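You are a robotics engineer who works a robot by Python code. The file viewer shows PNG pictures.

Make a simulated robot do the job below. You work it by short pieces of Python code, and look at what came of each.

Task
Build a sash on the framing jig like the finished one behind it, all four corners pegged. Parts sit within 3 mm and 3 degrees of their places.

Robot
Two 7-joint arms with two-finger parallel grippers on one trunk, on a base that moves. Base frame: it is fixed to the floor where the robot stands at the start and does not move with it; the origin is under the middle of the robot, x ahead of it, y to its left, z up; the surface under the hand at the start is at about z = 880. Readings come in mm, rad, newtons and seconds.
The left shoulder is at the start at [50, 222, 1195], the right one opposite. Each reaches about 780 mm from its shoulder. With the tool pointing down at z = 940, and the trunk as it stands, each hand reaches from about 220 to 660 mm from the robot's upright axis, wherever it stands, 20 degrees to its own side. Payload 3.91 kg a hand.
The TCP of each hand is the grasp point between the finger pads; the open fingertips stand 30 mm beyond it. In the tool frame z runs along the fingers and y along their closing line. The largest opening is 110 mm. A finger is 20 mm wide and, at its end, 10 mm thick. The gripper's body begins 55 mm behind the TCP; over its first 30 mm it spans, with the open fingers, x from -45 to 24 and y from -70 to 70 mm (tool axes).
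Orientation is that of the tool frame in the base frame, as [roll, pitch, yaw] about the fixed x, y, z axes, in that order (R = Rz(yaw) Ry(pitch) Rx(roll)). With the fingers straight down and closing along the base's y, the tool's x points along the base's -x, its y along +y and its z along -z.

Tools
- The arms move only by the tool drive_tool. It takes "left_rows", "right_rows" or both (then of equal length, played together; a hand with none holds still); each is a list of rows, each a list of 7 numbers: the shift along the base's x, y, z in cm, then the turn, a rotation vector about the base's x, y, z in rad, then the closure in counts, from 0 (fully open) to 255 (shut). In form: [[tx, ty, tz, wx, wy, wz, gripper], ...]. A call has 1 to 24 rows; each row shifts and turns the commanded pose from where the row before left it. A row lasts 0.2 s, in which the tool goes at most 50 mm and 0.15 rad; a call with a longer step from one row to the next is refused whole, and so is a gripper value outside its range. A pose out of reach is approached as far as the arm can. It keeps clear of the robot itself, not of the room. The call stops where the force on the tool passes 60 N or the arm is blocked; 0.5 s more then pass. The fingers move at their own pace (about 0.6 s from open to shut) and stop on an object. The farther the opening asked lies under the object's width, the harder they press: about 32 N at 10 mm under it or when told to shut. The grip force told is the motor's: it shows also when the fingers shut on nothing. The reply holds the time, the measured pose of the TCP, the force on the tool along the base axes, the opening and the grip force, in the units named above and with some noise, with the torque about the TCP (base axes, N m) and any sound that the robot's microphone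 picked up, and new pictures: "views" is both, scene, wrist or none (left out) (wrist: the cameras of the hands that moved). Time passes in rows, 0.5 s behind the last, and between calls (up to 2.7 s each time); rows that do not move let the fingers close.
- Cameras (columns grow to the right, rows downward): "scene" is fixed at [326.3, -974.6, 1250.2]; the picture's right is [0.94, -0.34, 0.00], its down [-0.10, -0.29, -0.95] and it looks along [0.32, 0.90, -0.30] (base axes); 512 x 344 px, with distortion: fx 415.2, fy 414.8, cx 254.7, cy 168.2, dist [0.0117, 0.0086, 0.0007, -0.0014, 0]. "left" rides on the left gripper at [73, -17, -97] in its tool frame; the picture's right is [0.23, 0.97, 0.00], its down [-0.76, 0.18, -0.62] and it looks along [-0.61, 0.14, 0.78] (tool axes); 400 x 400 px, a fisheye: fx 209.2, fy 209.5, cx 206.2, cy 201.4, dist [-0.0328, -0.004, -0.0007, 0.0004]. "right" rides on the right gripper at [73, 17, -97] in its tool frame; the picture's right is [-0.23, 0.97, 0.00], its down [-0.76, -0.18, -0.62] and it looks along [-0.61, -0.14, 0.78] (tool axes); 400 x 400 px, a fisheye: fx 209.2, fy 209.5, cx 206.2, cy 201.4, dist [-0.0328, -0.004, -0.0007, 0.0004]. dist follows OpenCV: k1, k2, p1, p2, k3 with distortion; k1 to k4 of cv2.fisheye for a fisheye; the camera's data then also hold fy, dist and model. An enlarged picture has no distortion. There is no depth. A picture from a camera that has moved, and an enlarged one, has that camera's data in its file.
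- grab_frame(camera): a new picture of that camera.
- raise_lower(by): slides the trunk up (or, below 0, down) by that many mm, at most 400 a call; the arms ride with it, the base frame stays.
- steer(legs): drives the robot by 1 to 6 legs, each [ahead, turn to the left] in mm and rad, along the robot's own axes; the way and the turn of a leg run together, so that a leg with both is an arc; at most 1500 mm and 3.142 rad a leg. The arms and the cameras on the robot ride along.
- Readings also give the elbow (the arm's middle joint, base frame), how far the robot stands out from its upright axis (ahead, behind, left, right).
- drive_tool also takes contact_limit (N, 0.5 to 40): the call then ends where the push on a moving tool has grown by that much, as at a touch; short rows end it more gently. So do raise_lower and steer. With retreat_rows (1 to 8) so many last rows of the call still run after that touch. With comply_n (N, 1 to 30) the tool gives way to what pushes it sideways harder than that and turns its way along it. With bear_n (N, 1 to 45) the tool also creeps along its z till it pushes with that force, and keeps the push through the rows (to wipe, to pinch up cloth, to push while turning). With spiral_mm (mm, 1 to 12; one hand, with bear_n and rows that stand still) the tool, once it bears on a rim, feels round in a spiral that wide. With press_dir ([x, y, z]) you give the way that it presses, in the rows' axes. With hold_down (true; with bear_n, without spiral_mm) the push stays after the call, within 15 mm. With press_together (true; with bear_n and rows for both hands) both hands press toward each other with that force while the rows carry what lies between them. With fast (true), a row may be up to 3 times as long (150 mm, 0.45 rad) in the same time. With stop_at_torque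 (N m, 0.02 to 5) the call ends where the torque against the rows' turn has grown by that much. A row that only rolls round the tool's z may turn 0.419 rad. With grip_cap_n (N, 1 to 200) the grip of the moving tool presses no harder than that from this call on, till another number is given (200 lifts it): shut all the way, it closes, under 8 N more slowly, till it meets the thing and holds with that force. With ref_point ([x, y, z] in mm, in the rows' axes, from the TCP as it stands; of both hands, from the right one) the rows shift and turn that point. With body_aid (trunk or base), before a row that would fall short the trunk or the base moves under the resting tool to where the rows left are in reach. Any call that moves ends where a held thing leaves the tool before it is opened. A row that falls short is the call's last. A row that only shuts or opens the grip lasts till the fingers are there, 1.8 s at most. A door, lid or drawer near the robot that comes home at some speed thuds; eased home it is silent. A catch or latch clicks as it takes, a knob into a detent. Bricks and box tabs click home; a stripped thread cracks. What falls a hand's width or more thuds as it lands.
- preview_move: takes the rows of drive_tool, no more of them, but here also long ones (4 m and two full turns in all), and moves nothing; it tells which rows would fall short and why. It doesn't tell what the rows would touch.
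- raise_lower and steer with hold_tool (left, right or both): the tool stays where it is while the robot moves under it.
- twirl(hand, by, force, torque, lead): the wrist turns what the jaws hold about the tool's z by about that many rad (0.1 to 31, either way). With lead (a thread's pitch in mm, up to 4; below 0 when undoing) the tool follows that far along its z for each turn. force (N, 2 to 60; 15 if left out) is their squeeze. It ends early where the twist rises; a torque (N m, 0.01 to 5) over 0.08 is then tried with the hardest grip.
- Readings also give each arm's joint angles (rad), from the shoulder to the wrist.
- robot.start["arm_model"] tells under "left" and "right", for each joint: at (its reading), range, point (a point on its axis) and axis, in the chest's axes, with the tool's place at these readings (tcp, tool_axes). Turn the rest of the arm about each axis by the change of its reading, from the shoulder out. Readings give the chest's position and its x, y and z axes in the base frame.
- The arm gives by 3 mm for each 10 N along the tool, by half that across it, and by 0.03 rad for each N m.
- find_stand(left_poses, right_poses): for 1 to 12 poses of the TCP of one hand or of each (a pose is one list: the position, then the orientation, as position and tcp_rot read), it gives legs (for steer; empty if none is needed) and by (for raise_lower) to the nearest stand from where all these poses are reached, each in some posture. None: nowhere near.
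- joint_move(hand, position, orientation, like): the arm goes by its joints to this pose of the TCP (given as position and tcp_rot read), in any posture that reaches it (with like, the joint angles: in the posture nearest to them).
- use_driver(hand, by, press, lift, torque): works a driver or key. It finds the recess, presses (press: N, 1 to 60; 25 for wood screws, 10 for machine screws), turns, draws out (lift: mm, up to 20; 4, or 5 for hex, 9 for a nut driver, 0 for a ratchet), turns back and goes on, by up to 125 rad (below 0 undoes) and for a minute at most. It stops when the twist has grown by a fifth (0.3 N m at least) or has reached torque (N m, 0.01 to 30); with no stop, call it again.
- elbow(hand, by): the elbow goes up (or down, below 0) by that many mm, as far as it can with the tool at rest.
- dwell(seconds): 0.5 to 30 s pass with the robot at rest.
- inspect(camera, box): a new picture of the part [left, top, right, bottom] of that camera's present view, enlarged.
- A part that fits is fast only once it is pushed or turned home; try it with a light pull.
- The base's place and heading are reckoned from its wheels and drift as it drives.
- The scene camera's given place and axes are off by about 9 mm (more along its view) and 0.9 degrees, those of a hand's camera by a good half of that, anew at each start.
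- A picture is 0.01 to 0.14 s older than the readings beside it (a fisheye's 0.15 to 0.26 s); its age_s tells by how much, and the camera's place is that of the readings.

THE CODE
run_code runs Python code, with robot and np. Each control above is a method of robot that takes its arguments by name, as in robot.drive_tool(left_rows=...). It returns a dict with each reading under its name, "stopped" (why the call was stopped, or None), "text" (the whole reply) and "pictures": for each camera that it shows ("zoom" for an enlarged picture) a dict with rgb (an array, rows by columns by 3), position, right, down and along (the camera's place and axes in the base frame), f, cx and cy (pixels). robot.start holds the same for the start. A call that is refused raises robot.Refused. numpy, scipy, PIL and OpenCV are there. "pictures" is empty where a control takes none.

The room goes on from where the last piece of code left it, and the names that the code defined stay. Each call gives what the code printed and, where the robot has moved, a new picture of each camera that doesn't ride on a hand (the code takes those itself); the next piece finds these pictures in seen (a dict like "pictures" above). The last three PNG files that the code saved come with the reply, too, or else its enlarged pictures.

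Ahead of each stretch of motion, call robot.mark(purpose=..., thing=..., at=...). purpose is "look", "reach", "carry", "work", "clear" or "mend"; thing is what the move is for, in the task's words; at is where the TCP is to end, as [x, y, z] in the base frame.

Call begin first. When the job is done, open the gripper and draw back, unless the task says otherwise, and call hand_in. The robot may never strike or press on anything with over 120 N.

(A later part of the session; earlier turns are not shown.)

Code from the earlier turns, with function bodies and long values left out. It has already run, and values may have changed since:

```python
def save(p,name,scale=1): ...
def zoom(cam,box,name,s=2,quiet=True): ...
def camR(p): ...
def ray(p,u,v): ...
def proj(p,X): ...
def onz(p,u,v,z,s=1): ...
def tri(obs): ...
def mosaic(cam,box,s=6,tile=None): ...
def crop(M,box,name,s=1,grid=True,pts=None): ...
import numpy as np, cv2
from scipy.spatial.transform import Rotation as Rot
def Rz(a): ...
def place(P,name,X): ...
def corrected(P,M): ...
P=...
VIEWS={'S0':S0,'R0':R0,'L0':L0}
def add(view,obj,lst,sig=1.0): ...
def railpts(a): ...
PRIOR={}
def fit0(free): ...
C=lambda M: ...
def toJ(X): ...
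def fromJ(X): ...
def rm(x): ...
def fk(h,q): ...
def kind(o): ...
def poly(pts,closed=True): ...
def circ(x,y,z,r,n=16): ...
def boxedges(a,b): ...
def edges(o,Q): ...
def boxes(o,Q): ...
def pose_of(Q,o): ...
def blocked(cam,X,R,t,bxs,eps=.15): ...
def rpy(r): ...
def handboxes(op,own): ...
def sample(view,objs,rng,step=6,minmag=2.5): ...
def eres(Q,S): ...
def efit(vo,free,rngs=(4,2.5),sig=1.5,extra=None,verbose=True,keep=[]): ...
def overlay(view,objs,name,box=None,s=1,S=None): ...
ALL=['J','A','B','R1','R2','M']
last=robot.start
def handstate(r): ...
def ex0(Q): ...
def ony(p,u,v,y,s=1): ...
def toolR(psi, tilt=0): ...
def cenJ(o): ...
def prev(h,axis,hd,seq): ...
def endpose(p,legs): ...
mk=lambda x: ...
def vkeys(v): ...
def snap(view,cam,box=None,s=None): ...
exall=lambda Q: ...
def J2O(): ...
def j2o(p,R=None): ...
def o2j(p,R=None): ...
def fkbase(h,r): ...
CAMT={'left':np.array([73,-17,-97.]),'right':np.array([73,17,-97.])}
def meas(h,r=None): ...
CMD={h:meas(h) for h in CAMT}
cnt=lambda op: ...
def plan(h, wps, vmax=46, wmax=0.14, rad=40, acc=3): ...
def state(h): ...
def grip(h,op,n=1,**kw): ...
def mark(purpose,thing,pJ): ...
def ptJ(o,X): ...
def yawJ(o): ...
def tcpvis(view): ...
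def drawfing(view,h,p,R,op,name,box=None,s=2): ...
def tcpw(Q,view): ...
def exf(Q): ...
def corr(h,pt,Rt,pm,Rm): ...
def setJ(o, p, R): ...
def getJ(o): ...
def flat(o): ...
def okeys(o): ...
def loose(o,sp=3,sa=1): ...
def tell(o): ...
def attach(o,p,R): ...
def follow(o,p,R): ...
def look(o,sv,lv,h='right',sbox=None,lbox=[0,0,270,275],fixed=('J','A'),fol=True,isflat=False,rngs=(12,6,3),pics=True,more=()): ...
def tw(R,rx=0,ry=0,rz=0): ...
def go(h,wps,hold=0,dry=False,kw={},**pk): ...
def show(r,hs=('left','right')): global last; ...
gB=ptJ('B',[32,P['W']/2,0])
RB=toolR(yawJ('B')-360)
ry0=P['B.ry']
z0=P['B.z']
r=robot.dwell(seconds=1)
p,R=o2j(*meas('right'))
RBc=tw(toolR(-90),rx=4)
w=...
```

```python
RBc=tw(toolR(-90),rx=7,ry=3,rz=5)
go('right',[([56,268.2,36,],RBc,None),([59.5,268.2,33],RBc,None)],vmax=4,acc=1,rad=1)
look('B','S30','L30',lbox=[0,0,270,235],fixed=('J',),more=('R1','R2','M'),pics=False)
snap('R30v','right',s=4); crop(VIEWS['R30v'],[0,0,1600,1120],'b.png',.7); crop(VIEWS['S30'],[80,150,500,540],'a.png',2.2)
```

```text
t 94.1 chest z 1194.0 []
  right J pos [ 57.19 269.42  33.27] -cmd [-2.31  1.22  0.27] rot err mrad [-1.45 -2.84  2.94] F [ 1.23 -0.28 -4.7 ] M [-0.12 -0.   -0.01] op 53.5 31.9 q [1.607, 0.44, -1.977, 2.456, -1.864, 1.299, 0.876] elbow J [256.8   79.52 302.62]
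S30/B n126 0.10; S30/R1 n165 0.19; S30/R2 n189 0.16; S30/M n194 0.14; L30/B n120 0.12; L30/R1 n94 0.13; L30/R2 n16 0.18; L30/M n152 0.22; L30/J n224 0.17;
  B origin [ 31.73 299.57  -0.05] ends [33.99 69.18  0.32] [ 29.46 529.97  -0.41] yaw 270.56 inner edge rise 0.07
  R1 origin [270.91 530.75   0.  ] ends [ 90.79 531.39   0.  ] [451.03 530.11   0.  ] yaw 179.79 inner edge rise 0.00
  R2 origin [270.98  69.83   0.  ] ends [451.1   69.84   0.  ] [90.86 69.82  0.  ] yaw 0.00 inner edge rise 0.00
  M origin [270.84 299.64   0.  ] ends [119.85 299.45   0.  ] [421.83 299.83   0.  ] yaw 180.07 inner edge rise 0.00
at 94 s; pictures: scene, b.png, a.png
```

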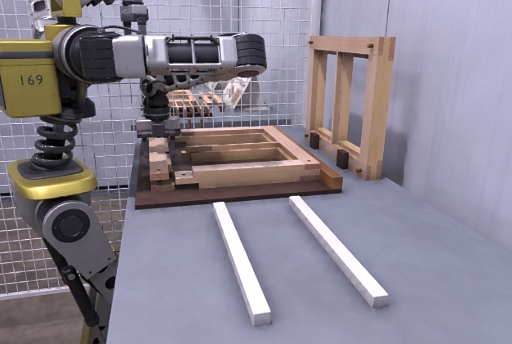

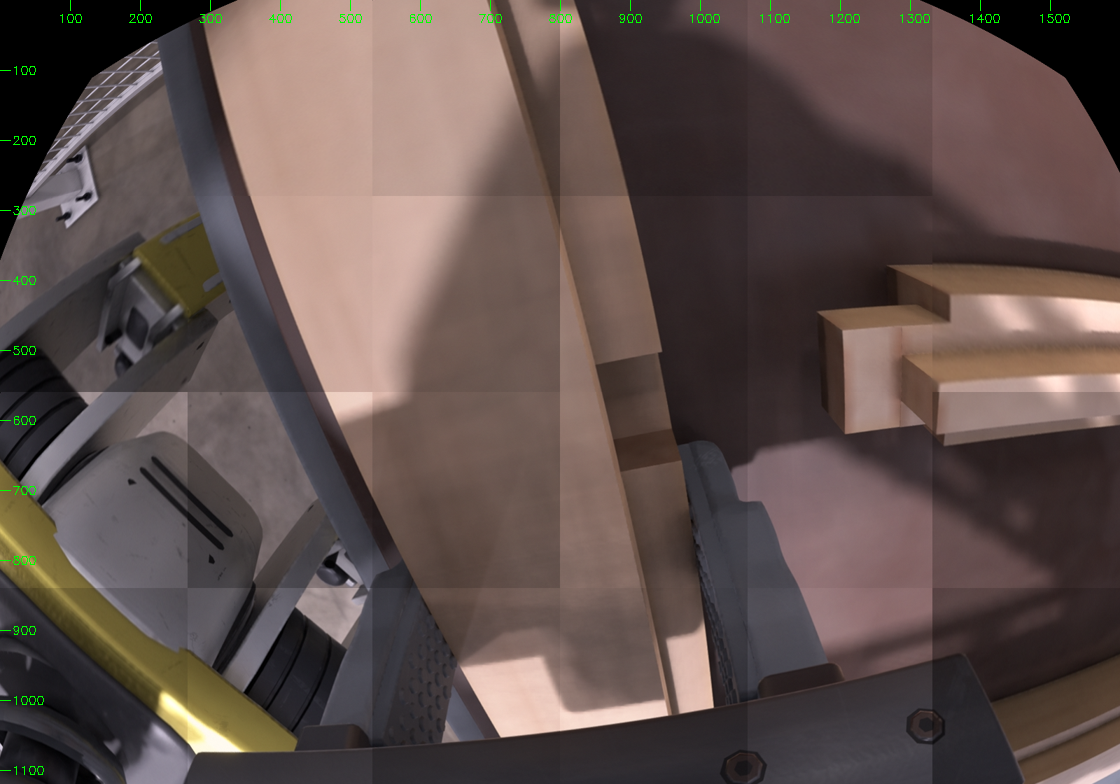

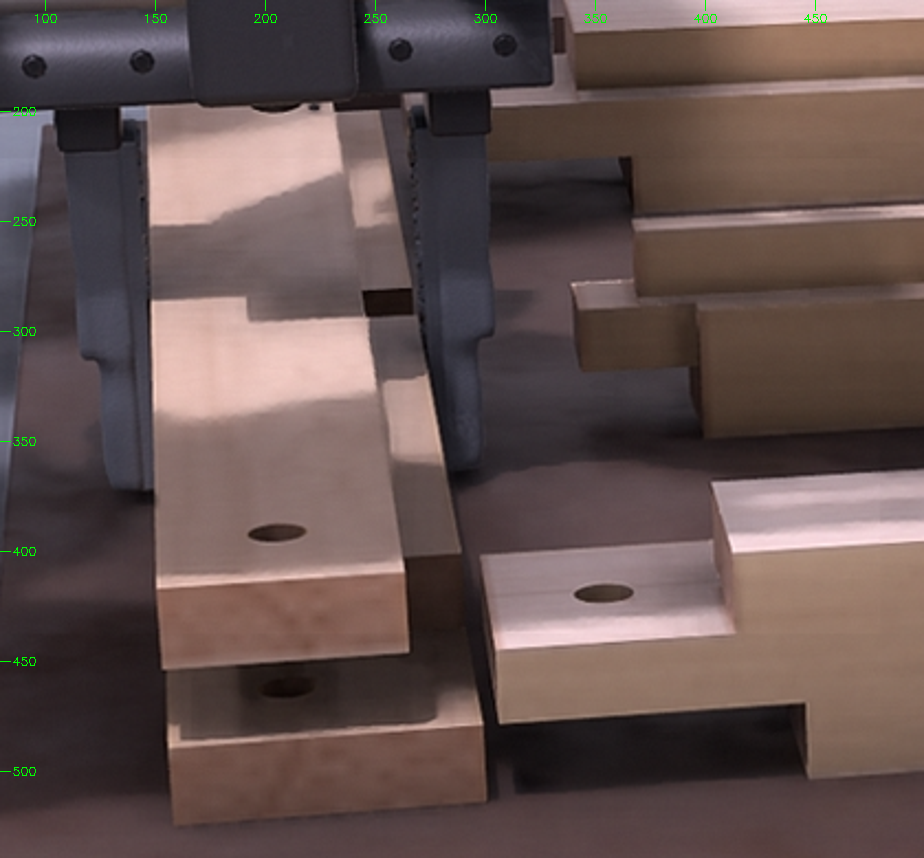

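```python
def addright(rv,sv,lv,o='B'):
    efit({rv:['M',o]},vkeys(rv),rngs=(30,15,8),verbose=False)
    for k in vkeys(rv): PRIOR[k]=(0,.2 if '.r' in k else 2)
    loose(o); efit({rv:['M',o,'J'],sv:[o],lv:[o,'J','R1']},okeys(o)+vkeys(rv)+vkeys(lv),rngs=(8,4,2.5)); tell(o)
    p,R=getJ(o); h=P['L']/2-P['Ws']
    print(' mortise mouth',p+R@[0,P['W'],0],'right slot end',p+R@[h,P['W'],0],'left slot end',p+R@[-h,P['W'],0])
    print(' bar tip',ptJ('M',[P['Lb']/2,0,0]),'right tenon corner',ptJ('R2',[-P['Lr']/2,P['W'],0]),'left',ptJ('R1',[P['Lr']/2,P['W'],0]))
addright('R30v','S30','L30')
overlay('R30v',['B','M'],'a.png',[700,300,1400,800],1.5)
```

```text
R30v/M n70 0.41; R30v/B n58 0.19; S30/B n124 0.13; L30/B n141 0.12; L30/J n225 0.16; L30/R1 n94 0.11;
B.x=430.12(0.12); B.y=193.36(0.17); B.a=-95.67(0.03); B.z=892.41(0.27); B.rx=0.11(0.15); B.ry=0.01(0.07); R30v.r0=-0.02(0.13); R30v.r1=-0.11(0.13); R30v.r2=-0.05(0.04); R30v.t0=1.04(0.22); R30v.t1=-1.56(0.25); R30v.t2=-0.29(0.25); L30.r0=-0.11(0.05); L30.r1=-0.02(0.05); L30.r2=0.04(0.03); L30.t0=-0.36(0.36); L30.t1=-0.14(0.41); L30.t2=0.81(0.33)
  B origin [ 31.61 299.59   0.33] ends [34.  69.2  0.3] [ 29.22 529.99   0.37] yaw 270.59 inner edge rise 0.10
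 mortise mouth [ 85.8  300.15   0.44] right slot end [ 87.63 124.03   0.41] left slot end [ 83.98 476.28   0.46]
 bar tip [119.85 299.45   0.  ] right tenon corner [ 90.85 124.01   0.  ] left [ 90.6 477.2   0. ]
at 94 s; pictures: a.png
```

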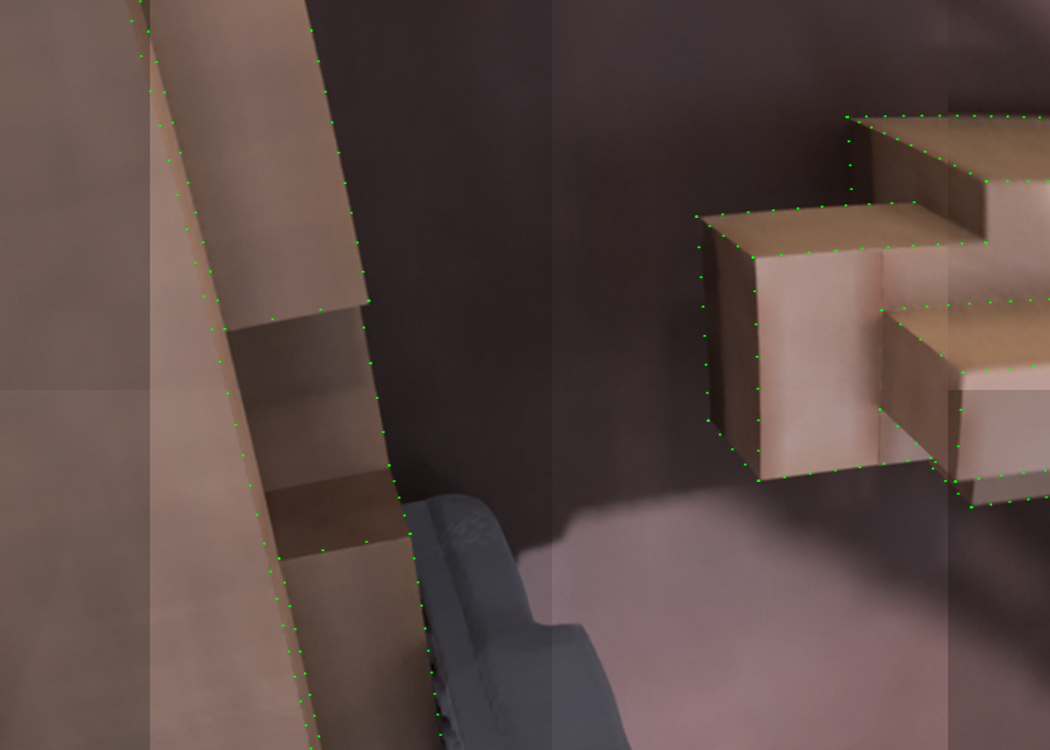

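```python
mark('work','second stile',[118,268,32])
RBd=tw(toolR(-90),rx=6,ry=3,rz=0)
go('right',[([61,268.9,31.2],RBc,None),([66,268.9,31.2],RBc,None),([73,268.5,31.2],RBd,None)],vmax=3,acc=1,rad=.3,kw=dict(contact_limit=13))
look('B','S31','L31',lbox=[0,0,270,235],fixed=('J',),more=('R1','R2','M'),pics=False)
snap('R31v','right',[140,40,400,240],s=4); addright('R31v','S31','L31')
crop(VIEWS['L31'],[500,350,900,650],'b.png',2.5); crop(VIEWS['S31'],[80,250,500,540],'a.png',2.2)
```

```text
t 95.4 chest z 1194.1 []
  right J pos [ 71.   269.98  32.96] -cmd [-2.    1.48  1.76] rot err mrad [ 3.9  -3.49  5.29] F [-1.66 -0.46 -0.2 ] M [0.35 0.   0.13] op 53.5 31.7 q [1.616, 0.48, -1.979, 2.435, -1.854, 1.285, 0.819] elbow J [258.45  68.53 307.12]
S31/B n121 0.22; S31/R1 n154 0.20; S31/R2 n189 0.18; S31/M n182 0.14; L31/B n105 0.14; L31/R1 n79 0.18; L31/R2 n2 0.29; L31/M n133 0.22; L31/J n224 0.16;
  B origin [ 44.27 300.59  -0.72] ends [46.05 70.19  0.05] [ 42.48 530.99  -1.49] yaw 270.44 inner edge rise -0.04
  R1 origin [270.86 530.82   0.  ] ends [ 90.74 531.59   0.  ] [450.98 530.06   0.  ] yaw 179.76 inner edge rise 0.00
  R2 origin [270.96  69.85   0.  ] ends [451.08  69.89   0.  ] [90.84 69.8   0.  ] yaw 0.01 inner edge rise 0.00
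  M origin [270.84 299.61   0.  ] ends [119.85 299.47   0.  ] [421.84 299.74   0.  ] yaw 180.05 inner edge rise 0.00
R31v/M n70 0.25; R31v/B n43 0.13; S31/B n128 0.27; L31/B n130 0.16; L31/J n224 0.17; L31/R1 n79 0.21;
B.x=442.78(0.14); B.y=193.02(0.17); B.a=-95.81(0.03); B.z=891.63(0.36); B.rx=0.04(0.17); B.ry=-0.11(0.10); R31v.r0=-0.12(0.13); R31v.r1=-0.02(0.13); R31v.r2=-0.02(0.05); R31v.t0=0.32(0.26); R31v.t1=-0.11(0.28); R31v.t2=-0.51(0.28); L31.r0=-0.11(0.05); L31.r1=-0.01(0.05); L31.r2=0.03(0.03); L31.t0=-0.13(0.39); L31.t1=-0.23(0.39); L31.t2=0.80(0.34)
  B origin [ 44.24 300.64  -0.45] ends [46.08 70.24  0.01] [ 42.39 531.04  -0.91] yaw 270.46 inner edge rise 0.04
 mortise mouth [ 98.43 301.07  -0.41] right slot end [ 99.84 124.94  -0.06] left slot end [ 97.02 477.2   -0.76]
 bar tip [119.85 299.47   0.  ] right tenon corner [ 90.83 123.99   0.  ] left [ 90.51 477.4    0.  ]
at 95 s; pictures: scene, b.png, a.png
```

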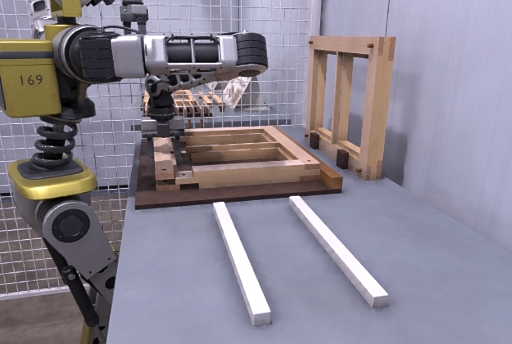

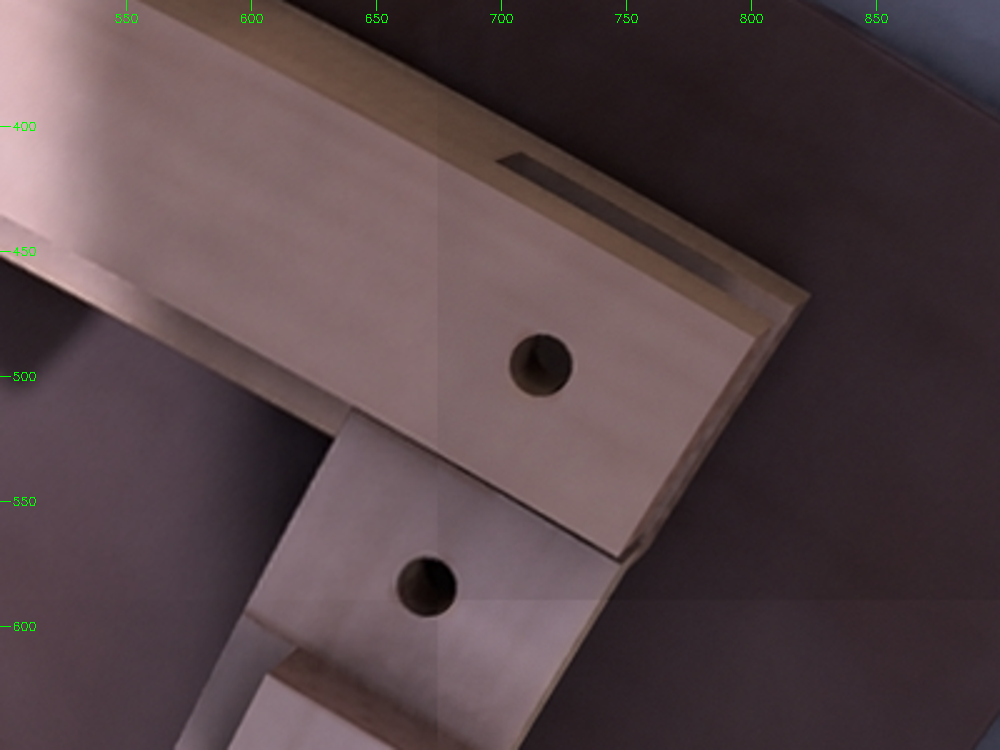

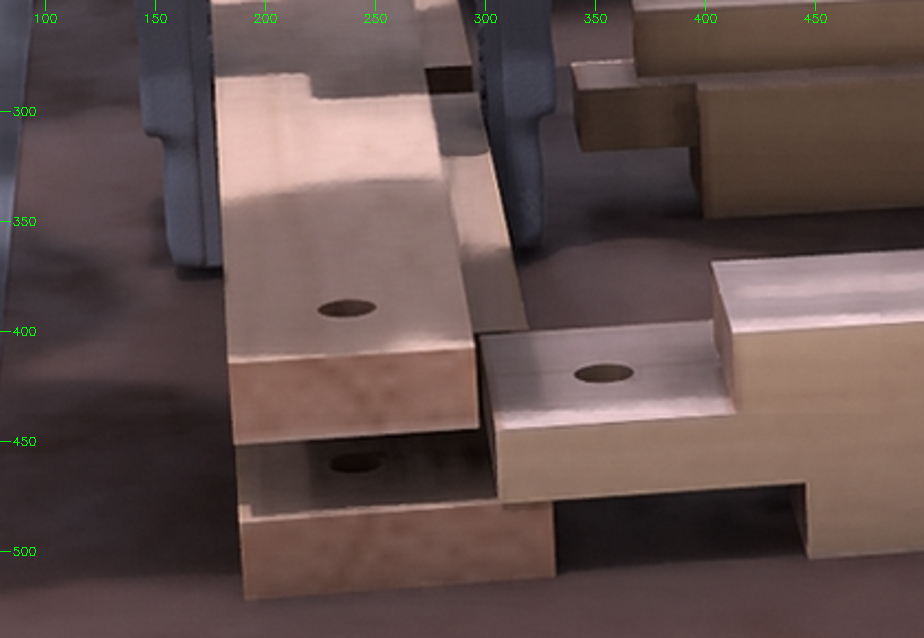

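```python
RBe=tw(toolR(-90),rx=9,ry=2,rz=-5)
go('right',[([82,267.3,31.4],RBe,None),([92,267.1,31.4],RBe,None)],vmax=4,acc=1,rad=1,kw=dict(contact_limit=13))
look('B','S32','L32',lbox=[0,0,270,235],fixed=('J',),more=('R1','R2','M'),pics=False,isflat=True)
snap('R32v','right',[140,40,400,240],s=4); addright('R32v','S32','L32')
overlay('R32v',['B','M'],'a.png',[200,250,650,600],2.2)
```

```text
t 96.8 chest z 1194.1 []
  right J pos [ 90.02 268.11  32.77] -cmd [-1.98  1.01  1.37] rot err mrad [ 2.07 -2.22  3.7 ] F [-2.05  1.51  0.5 ] M [-0.2  -0.11  0.04] op 53.5 31.9 q [1.63, 0.538, -1.984, 2.403, -1.834, 1.269, 0.731] elbow J [257.2   46.91 312.12]
S32/B n137 0.68; S32/R1 n132 0.22; S32/R2 n174 0.20; S32/M n165 0.15; L32/B n123 0.31; L32/R1 n60 0.11; L32/M n120 0.25; L32/J n227 0.14;
  B origin [ 63.09 299.09   0.  ] ends [64.54 68.69  0.  ] [ 61.63 529.5    0.  ] yaw 270.36 inner edge rise 0.00
  R1 origin [271.  530.8   0. ] ends [ 90.88 531.58   0.  ] [451.11 530.01   0.  ] yaw 179.75 inner edge rise 0.00
  R2 origin [270.96  69.44   0.  ] ends [451.08  69.94   0.  ] [90.84 68.93  0.  ] yaw 0.16 inner edge rise 0.00
  M origin [270.85 299.62   0.  ] ends [119.86 299.45   0.  ] [421.84 299.79   0.  ] yaw 180.06 inner edge rise 0.00
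R32v/M n80 0.23; R32v/B n41 0.59; S32/B n136 0.65; L32/B n123 0.26; L32/J n227 0.18; L32/R1 n60 0.17;
B.x=461.39(0.09); B.y=189.34(0.11); B.a=-95.93(0.03); R32v.r0=-0.13(0.12); R32v.r1=-0.16(0.13); R32v.r2=0.09(0.06); R32v.t0=-0.82(0.28); R32v.t1=-0.69(0.25); R32v.t2=0.18(0.27); L32.r0=-0.11(0.04); L32.r1=0.02(0.05); L32.r2=0.07(0.03); L32.t0=-0.03(0.39); L32.t1=-0.19(0.40); L32.t2=0.86(0.35)
  B origin [ 63.14 299.01   0.  ] ends [64.48 68.61  0.  ] [ 61.8  529.41   0.  ] yaw 270.33 inner edge rise 0.00
 mortise mouth [117.33 299.33   0.  ] right slot end [118.36 123.2    0.  ] left slot end [116.31 475.46   0.  ]
 bar tip [119.86 299.45   0.  ] right tenon corner [ 90.69 123.12   0.  ] left [ 90.64 477.38   0.  ]
at 97 s; pictures: scene, a.png
```

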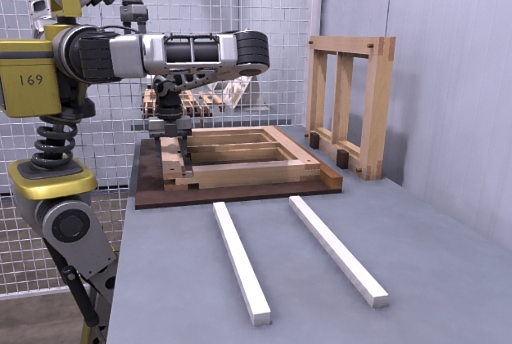

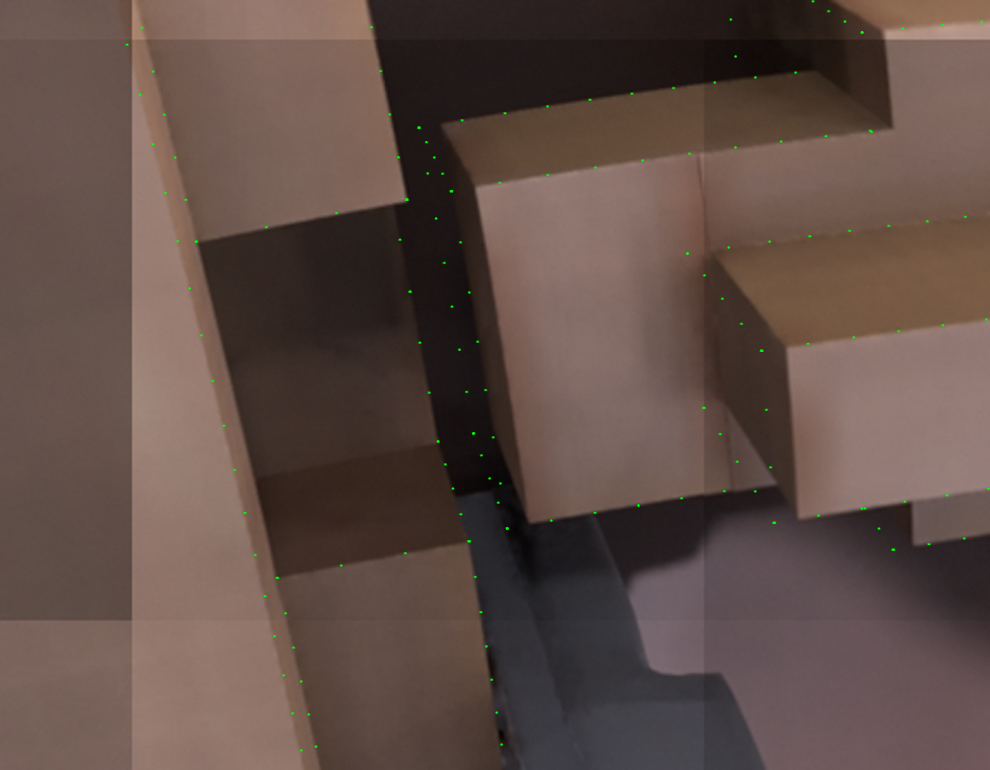

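```python
RBe=tw(toolR(-90),rx=8,ry=2,rz=-7)
r=go('right',[([110,267.3,31.5],RBe,None)],vmax=3.5,acc=1,kw=dict(contact_limit=13))
if not r['stopped']:
    r=go('right',[([128,267.9,31.8],RBe,None)],vmax=3.5,acc=1,hold=2,kw=dict(contact_limit=30))
look('B','S33','L33',lbox=[0,0,270,235],fixed=('J',),more=('R1','R2','M','A'),pics=False,isflat=True)
snap('R33v','right',[140,40,400,240],s=4)
crop(VIEWS['R33v'],[150,200,750,650],'a.png',1.5); crop(VIEWS['S33'],[200,100,1250,540],'b.png',1.3); crop(VIEWS['L33'],[500,450,850,720],'c.png',2.5)
```

```text
t 98.4 chest z 1194.1 []
  right J pos [108.21 269.03  32.97] -cmd [-1.79  1.73  1.47] rot err mrad [ 4.25 -3.1   6.8 ] F [-2.12 -0.91 -0.5 ] M [ 0.01 -0.01  0.14] op 53.5 32.2 q [1.641, 0.578, -1.984, 2.363, -1.812, 1.258, 0.646] elbow J [256.44  38.   313.32]
t 100.2 chest z 1194.9 []
  right J pos [117.04 269.2   33.46] -cmd [-10.96   1.3    1.66] rot err mrad [3.85 0.15 4.38] F [-21.54   2.46  -1.45] M [ 0.03 -0.32 -0.21] op 53.5 32.1 q [1.644, 0.6, -1.984, 2.339, -1.796, 1.25, 0.599] elbow J [253.52  29.69 312.82]
S33/B n115 0.19; S33/R1 n113 0.27; S33/R2 n148 0.18; S33/M n141 0.13; S33/A n225 0.08; L33/B n124 0.23; L33/R1 n57 0.38; L33/M n94 0.25; L33/A n75 0.20; L33/J n234 0.15;
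  B origin [ 90.72 300.66   0.  ] ends [90.84 70.25  0.  ] [ 90.6  531.07   0.  ] yaw 270.03 inner edge rise 0.00
  R1 origin [271.2  530.73   0.  ] ends [ 91.09 531.95   0.  ] [451.32 529.51   0.  ] yaw 179.61 inner edge rise 0.00
  R2 origin [269.53  69.4    0.  ] ends [449.65  69.67   0.  ] [89.41 69.14  0.  ] yaw 0.08 inner edge rise 0.00
  M origin [269.59 300.14   0.  ] ends [118.6  300.62   0.  ] [420.59 299.66   0.  ] yaw 179.82 inner edge rise 0.00
  A origin [450.96 300.01   0.  ] ends [451.04 530.41   0.  ] [450.89  69.6    0.  ] yaw 89.98 inner edge rise 0.00
at 100 s; pictures: scene, a.png, b.png, c.png
```

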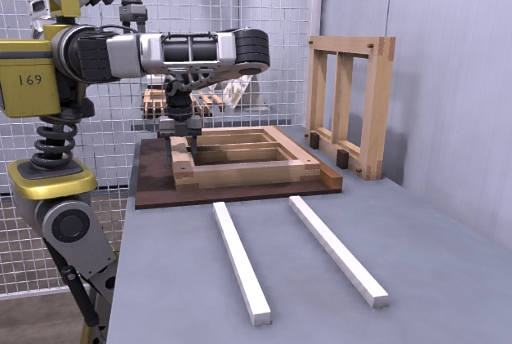

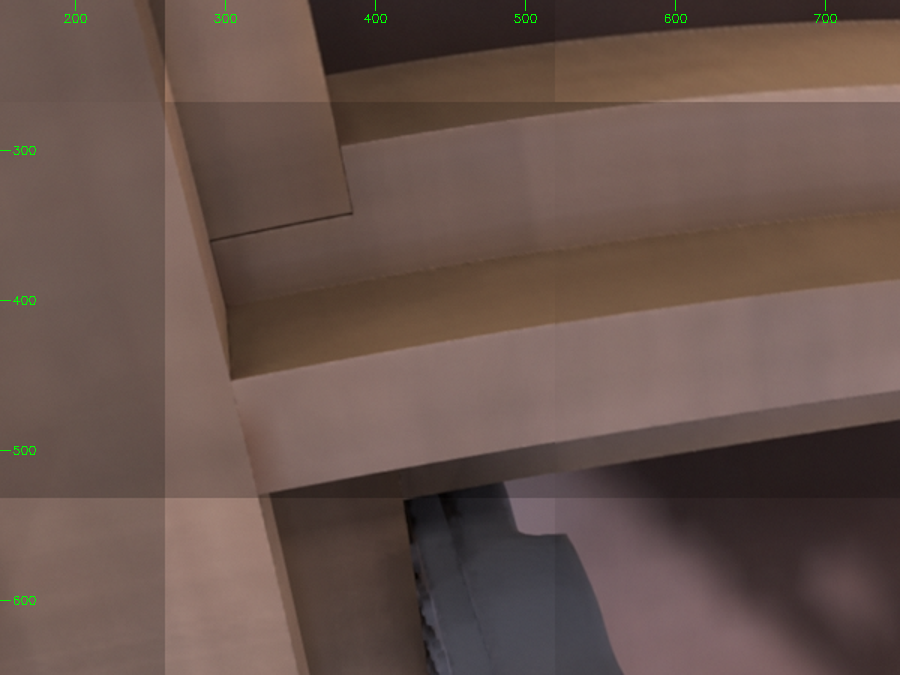

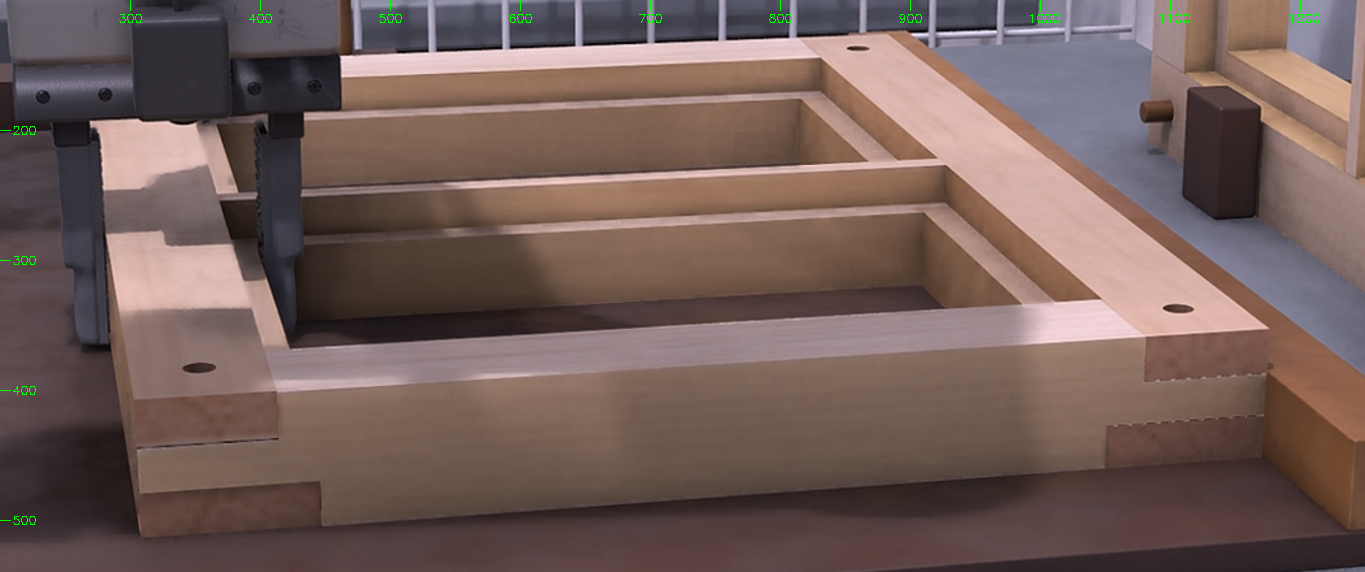

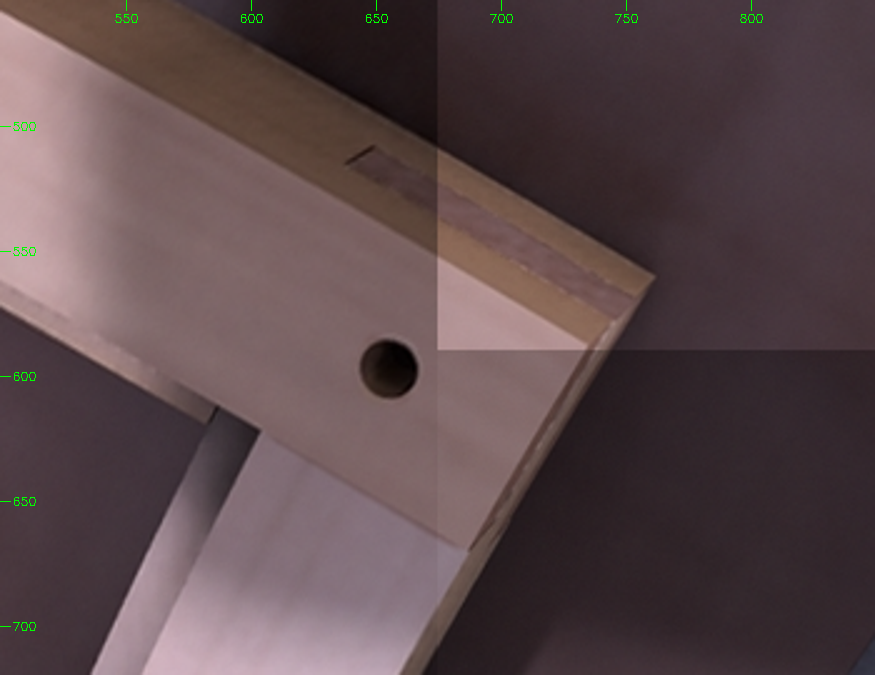

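```python
def fixx():
    for o in ('R1','R2','M'):
        p,R=getJ(o); p[0]=270.85; setJ(o,p,R); flat(o)
fixx()
RBf=tw(toolR(-90),rx=8,ry=-1,rz=-5)
r=go('right',[([119.5,266.3,32],RBf,None)],vmax=3.5,acc=1,hold=2)
look('B','S34','L34',lbox=[0,0,270,235],fixed=('J',),more=('R1','R2','M','A'),pics=False,isflat=True,fol=False,rngs=(3,))
crop(VIEWS['S34'],[200,100,1250,540],'b.png',1.3); crop(VIEWS['L34'],[500,450,850,720],'c.png',2.5)
```

```text
t 101.3 chest z 1195.2 []
  right J pos [116.54 268.04  31.42] -cmd [-2.96  1.74 -0.58] rot err mrad [6.57 3.62 1.06] F [-5.79  1.51 -3.17] M [ 0.1   0.02 -0.02] op 53.5 32.0 q [1.642, 0.602, -1.983, 2.347, -1.801, 1.255, 0.607] elbow J [256.04  29.53 314.42]
S34/B n125 0.18; S34/R1 n112 0.27; S34/R2 n160 0.17; S34/M n139 0.13; S34/A n228 0.09; L34/B n122 0.16; L34/R1 n61 0.42; L34/M n93 0.27; L34/A n76 0.21; L34/J n233 0.14;
  B origin [ 90.6  299.52   0.  ] ends [90.68 69.11  0.  ] [ 90.52 529.93   0.  ] yaw 270.02 inner edge rise 0.00
  R1 origin [270.78 530.1    0.  ] ends [ 90.66 530.78   0.  ] [450.9  529.41   0.  ] yaw 179.78 inner edge rise 0.00
  R2 origin [271.09  68.81   0.  ] ends [451.21  69.83   0.  ] [90.97 67.79  0.  ] yaw 0.33 inner edge rise 0.00
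  M origin [270.9 299.7   0. ] ends [119.91 299.68   0.  ] [421.89 299.72   0.  ] yaw 180.01 inner edge rise 0.00
  A origin [450.97 300.     0.  ] ends [451.04 530.4    0.  ] [450.89  69.59   0.  ] yaw 89.98 inner edge rise 0.00
at 101 s; pictures: scene, b.png, c.png
```

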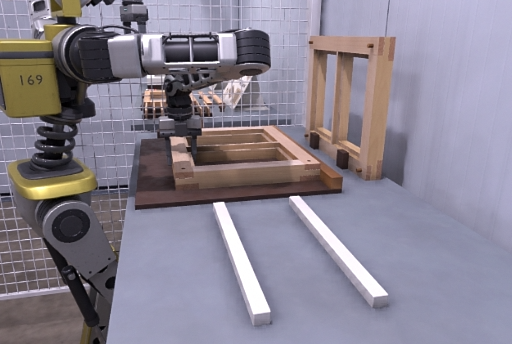

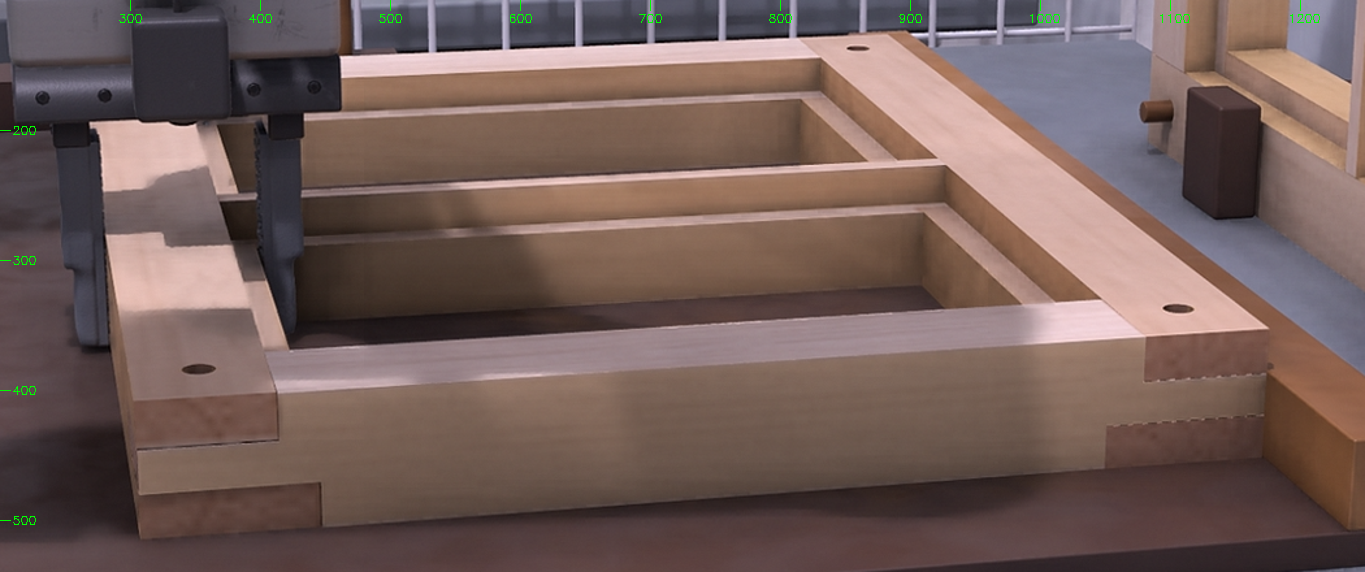

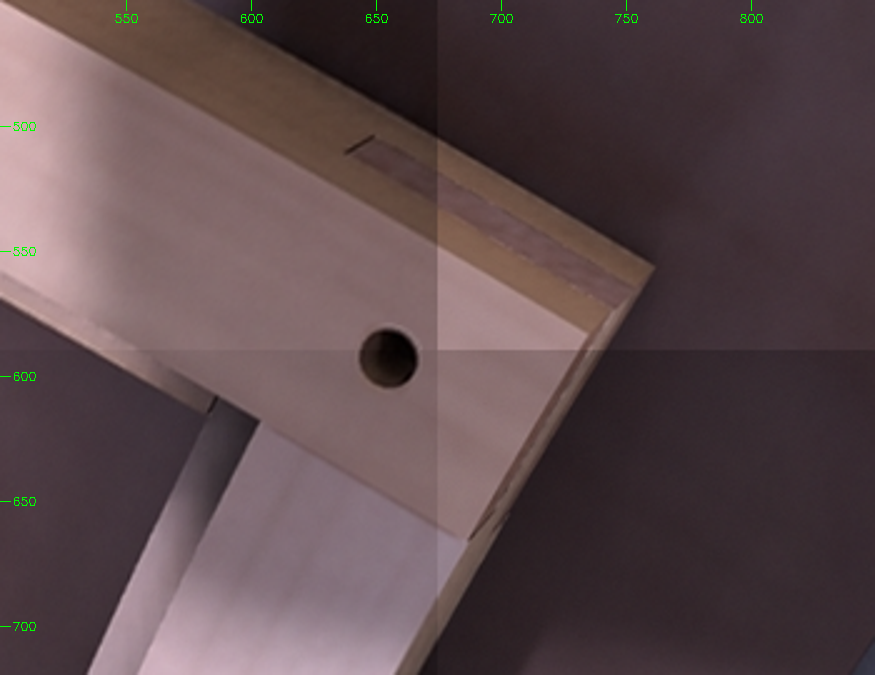

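```python
mark('clear','second stile',[118,267,100])
go('right',[([117.5,266.5,32.5],RBf,76)],vmax=3.5,acc=1,hold=1)
RP=toolR(-90)
w=[([119,267,102],RP,76),([165,200,104],RP,76),([245,49,102],RP,0),([245,51,43],RP,0)]
if go('right',w,dry=True,rad=22):
    mark('reach','right rail',[245,58,43]); go('right',w,rad=22)
    mark('work','right rail',[245,60,43])
    go('right',[([245,60,43],RP,0)],vmax=2.5,acc=1,hold=2,kw=dict(contact_limit=9))
    look('B','S35','L35',lbox=[0,0,270,235],fixed=('J',),more=('R1','R2','M','A'),pics=False,isflat=True,fol=False,rngs=(5,3))
    crop(VIEWS['S35'],[200,100,1250,540],'b.png',1.3); crop(VIEWS['L35'],[500,450,850,720],'c.png',2.5)
```

```text
t 102.1 chest z 1193.4 []
  right J pos [117.27 267.52  33.12] -cmd [-0.23  1.02  0.62] rot err mrad [-5.35 -5.08  2.85] F [ 0.51 -0.05 -0.8 ] M [-0.01 -0.01  0.03] op 75.9 0.1 q [1.665, 0.585, -1.998, 2.349, -1.789, 1.251, 0.621] elbow J [256.94  34.83 318.62]
10 rows: every row is in reach
t 104.5 chest z 1195.1 []
  right J pos [244.28  54.38  43.76] -cmd [-0.72  3.38  0.76] rot err mrad [-2.04 -3.81  4.4 ] F [ 0.26  0.43 -0.5 ] M [ 0.02 -0.01  0.  ] op 0.0 23.6 q [1.733, 1.534, -2.011, 2.241, -1.747, 1.349, -0.443] elbow J [ 104.01 -190.1   300.62]
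t 105.8 chest z 1195.1 []
  right J pos [242.62  59.31  43.35] -cmd [-2.38 -0.69  0.35] rot err mrad [-3.08 -4.4   2.69] F [-1.18 -4.52  0.74] M [ 0.01 -0.03 -0.01] op 0.0 23.5 q [1.728, 1.51, -2.007, 2.244, -1.747, 1.347, -0.415] elbow J [ 114.41 -187.5   302.22]
S35/B n239 0.21; S35/R1 n62 0.31; S35/R2 n143 0.27; S35/M n41 0.21; S35/A n136 0.09; L35/B n180 0.16; L35/R1 n68 0.26; L35/R2 n51 0.14; L35/M n181 0.24; L35/A n128 0.15; L35/J n233 0.14;
  B origin [ 90.56 300.21   0.  ] ends [90.64 69.81  0.  ] [ 90.49 530.62   0.  ] yaw 270.02 inner edge rise 0.00
  R1 origin [270.39 530.34   0.  ] ends [ 90.27 530.53   0.  ] [450.51 530.14   0.  ] yaw 179.94 inner edge rise 0.00
  R2 origin [270.69  69.99   0.  ] ends [450.81  69.91   0.  ] [90.57 70.06  0.  ] yaw 359.98 inner edge rise 0.00
  M origin [271.25 299.92   0.  ] ends [120.26 299.97   0.  ] [422.24 299.87   0.  ] yaw 179.98 inner edge rise 0.00
  A origin [451.02 300.01   0.  ] ends [451.23 530.42   0.  ] [450.8   69.61   0.  ] yaw 89.95 inner edge rise 0.00
at 106 s; pictures: scene, b.png, c.png
```

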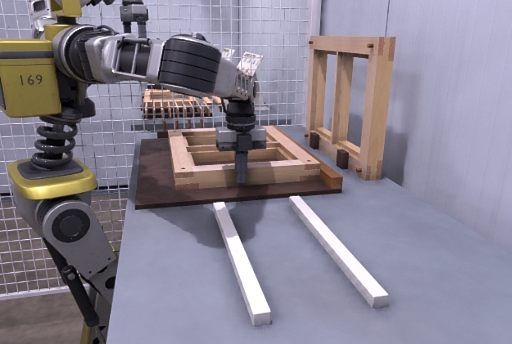

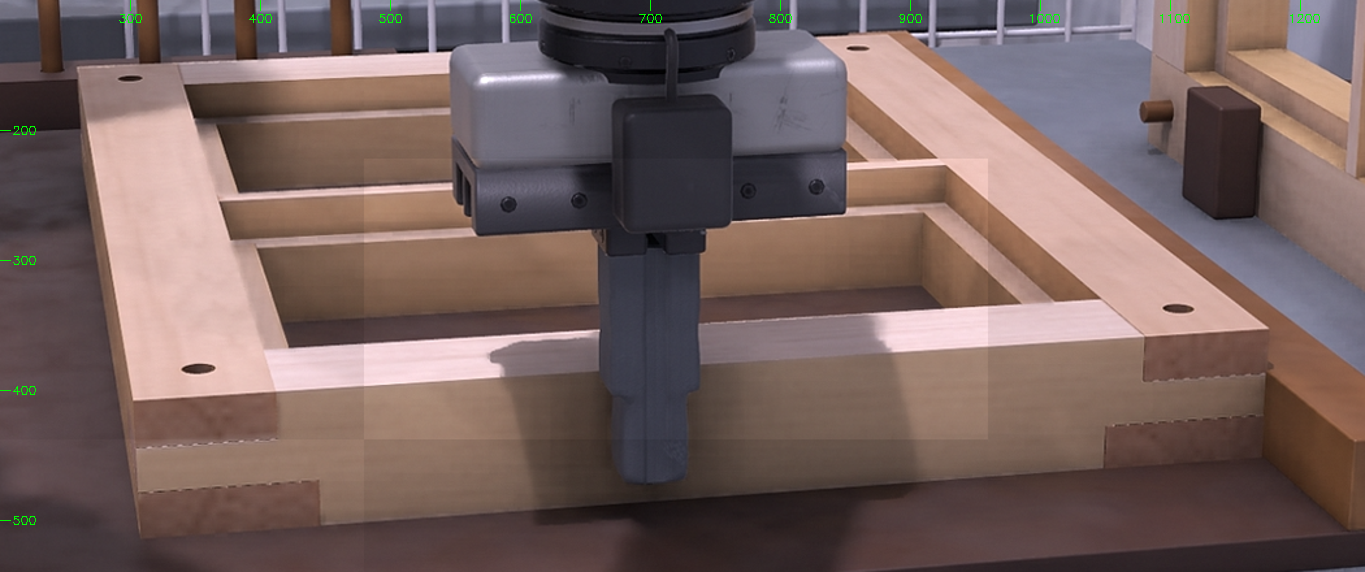

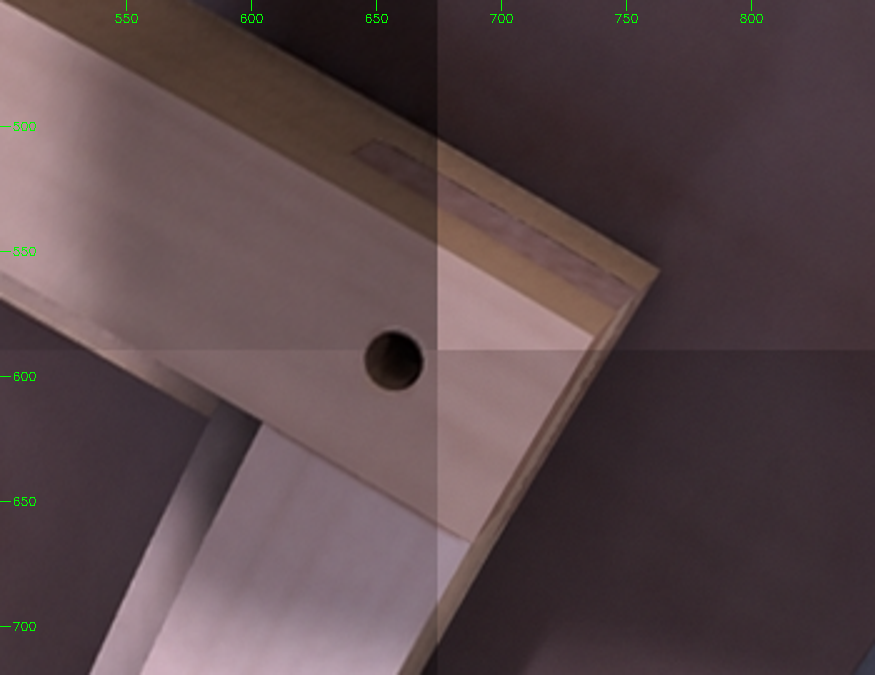

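```python
fixx()
HOLES={'NL':ptJ('B',[-P['L']/2+P['hu'],P['hv'],P['T']]),'NR':ptJ('B',[P['L']/2-P['hu'],P['hv'],P['T']]),'FL':ptJ('A',[P['L']/2-P['hu'],P['hv'],P['T']]),'FR':ptJ('A',[-P['L']/2+P['hu'],P['hv'],P['T']])}; print(HOLES)
def prev2(h,axis,hd,seq):
    p,R=CMD[h];rows=[];bx,by,bh=last['robot x, y, heading'];Q=Rz(bh-np.radians(hd))
    for x,y,z,psi in seq:
        p2=Q@np.array([x-axis[0],y-axis[1],z+892])+[bx,by,0];R2=Q@toolR(psi)
        rows.append([*((p2-p)/10),*Rot.from_matrix(R2@R.T).as_rotvec(),100]);p,R=p2,R2
    return robot.preview_move(**{h+'_rows':[[float(v) for v in w] for w in rows]})['text'][:130]
for ax,hd in [((-195,110),-20),((-200,100),-15),((-210,130),-25),((-190,90),-10)]:
    for ps in (90,135,180):
        seq=[(82,600,200,ps/2),(82,661,110,ps),(82,661,55,ps),(111,503,130,ps),(111,503,75,ps),(127,661,110,ps),(127,661,55,ps),(220,300,130,ps),(111,97,130,ps),(111,97,75,ps),(220,300,130,ps),(172,661,55,ps),(430,97,130,ps),(430,97,75,ps),(217,661,55,ps),(430,503,130,ps),(430,503,75,ps)]
        print(ax,hd,ps,prev2('left',ax,hd,seq))
```

```text
{'NL': array([111.49, 503.53,  44.01]), 'NR': array([111.62,  96.92,  44.01]), 'FL': array([430.21, 503.34,  44.01]), 'FR': array([429.84,  96.73,  44.01])}
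(-195, 110) -20 90 every row is in reach
(-195, 110) -20 135 every row is in reach
(-195, 110) -20 180 every row is in reach
(-200, 100) -15 90 every row is in reach
(-200, 100) -15 135 every row is in reach
(-200, 100) -15 180 every row is in reach
(-210, 130) -25 90 every row is in reach
(-210, 130) -25 135 every row is in reach
(-210, 130) -25 180 every row is in reach
(-190, 90) -10 90 every row is in reach
(-190, 90) -10 135 every row is in reach
(-190, 90) -10 180 every row is in reach
at 106 s; pictures: scene
```

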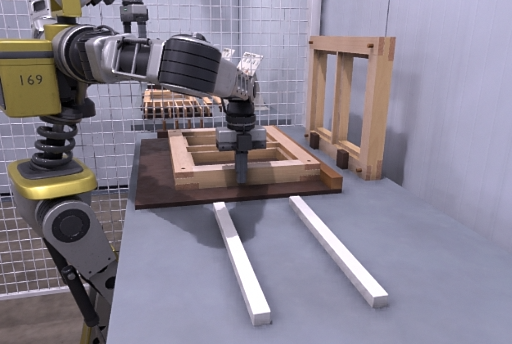

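```python
mark('clear','right rail',[205,35,175])
go('right',[([244,45,50],RP,20),([205,35,175],RP,110)],rad=6)
a0=o2j(last['chest position']); A_,_=J2O(); hx=A_.T@np.array(last['chest axes'][0]); h0=np.arctan2(hx[1],hx[0]); h1=np.radians(-23)
d=np.linalg.solve(np.array([[np.cos(h0),np.cos(h1)],[np.sin(h0),np.sin(h1)]]),np.array([-208,125])-a0[:2]); print(a0,np.degrees(h0),d)
mark('reach','pegs',[82,661,55])
r=robot.steer(legs=[[float(d[0]),0],[0,float(h1-h0)],[float(d[1]),0]]); show(r); print(r['stopped'],r['robot x, y, heading'],o2j(r['chest position']))
```

```text
t 107.5 chest z 1193.2 []
  right J pos [201.93  34.63 175.79] -cmd [-3.07 -0.37  0.79] rot err mrad [-0.99 -2.55  3.62] F [-0.01 -0.91 -0.2 ] M [-0.03 -0.02 -0.01] op 109.8 0.1 q [2.068, 1.691, -1.754, 2.393, -1.382, 1.822, -0.436] elbow J [  65.34 -206.95  289.92]
[-172.54  254.34  301.12] 23.231399187874466 [-184.06  145.22]
t 111.9 chest z 1192.5 []
  left [574.6, 117.9, 1221.9] [3.141, -0.005, 2.622] F [0.7, -1.2, 0.1] M [0.03, 0.09, -0.01] op 109.8 0.0 q [-0.094, 2.26, 0.604, 2.04, -0.756, 1.604, -2.405] elb [470.2, 387.5, 1390.2]
  right [228.2, -387.9, 1066.5] [-3.139, 0.001, 0.649] F [0.4, -0.3, -0.3] M [0.02, 0.04, 0.01] op 109.8 0.0 q [2.065, 1.688, -1.754, 2.391, -1.381, 1.82, -0.436] elb [-48.1, -426.5, 1182.2]
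None [174.1, 44.8, -0.518] [-200.9   121.95  300.42]
at 112 s; pictures: scene
```

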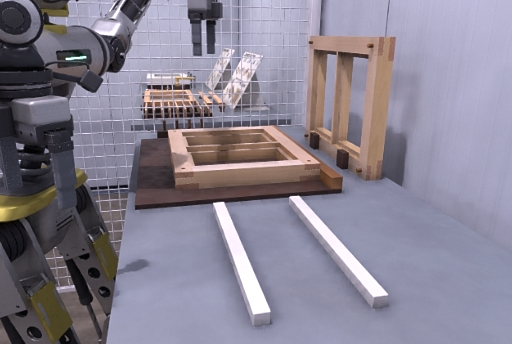

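```python
for k,s_ in [('x',15),('y',15),('a',2)]: P['st2.'+k]=P['st1.'+k];PRIOR['st2.'+k]=(P['st1.'+k],s_)
STAND='st2'
CMD={h:meas(h) for h in CAMT}
snap('L36','left'); snap('S36','scene')
S=efit({'L36':['J','A','B']},['st2.x','st2.y','st2.a'],rngs=(50,35,25,15,8,4))
S=efit({'L36':['J','A','B']},['st2.x','st2.y','st2.a']+vkeys('L36'),rngs=(8,4,2.5))
overlay('L36',ALL,'b.png',None,.75); print(o2j(last['chest position']))
```

```text
L36/J n283 0.39; L36/A n201 0.39; L36/B n172 0.21;
st2.x=-3.02(0.05); st2.y=5.21(0.07); st2.a=0.22(0.02)
L36/J n286 0.33; L36/A n201 0.26; L36/B n173 0.15;
st2.x=-3.25(0.84); st2.y=5.55(0.87); st2.a=0.21(0.10); L36.r0=-0.05(0.03); L36.r1=-0.02(0.03); L36.r2=0.00(0.10); L36.t0=-0.02(0.80); L36.t1=0.04(0.80); L36.t2=0.33(0.15)
[-207.36  126.33  300.42]
at 112 s; pictures: b.png
```

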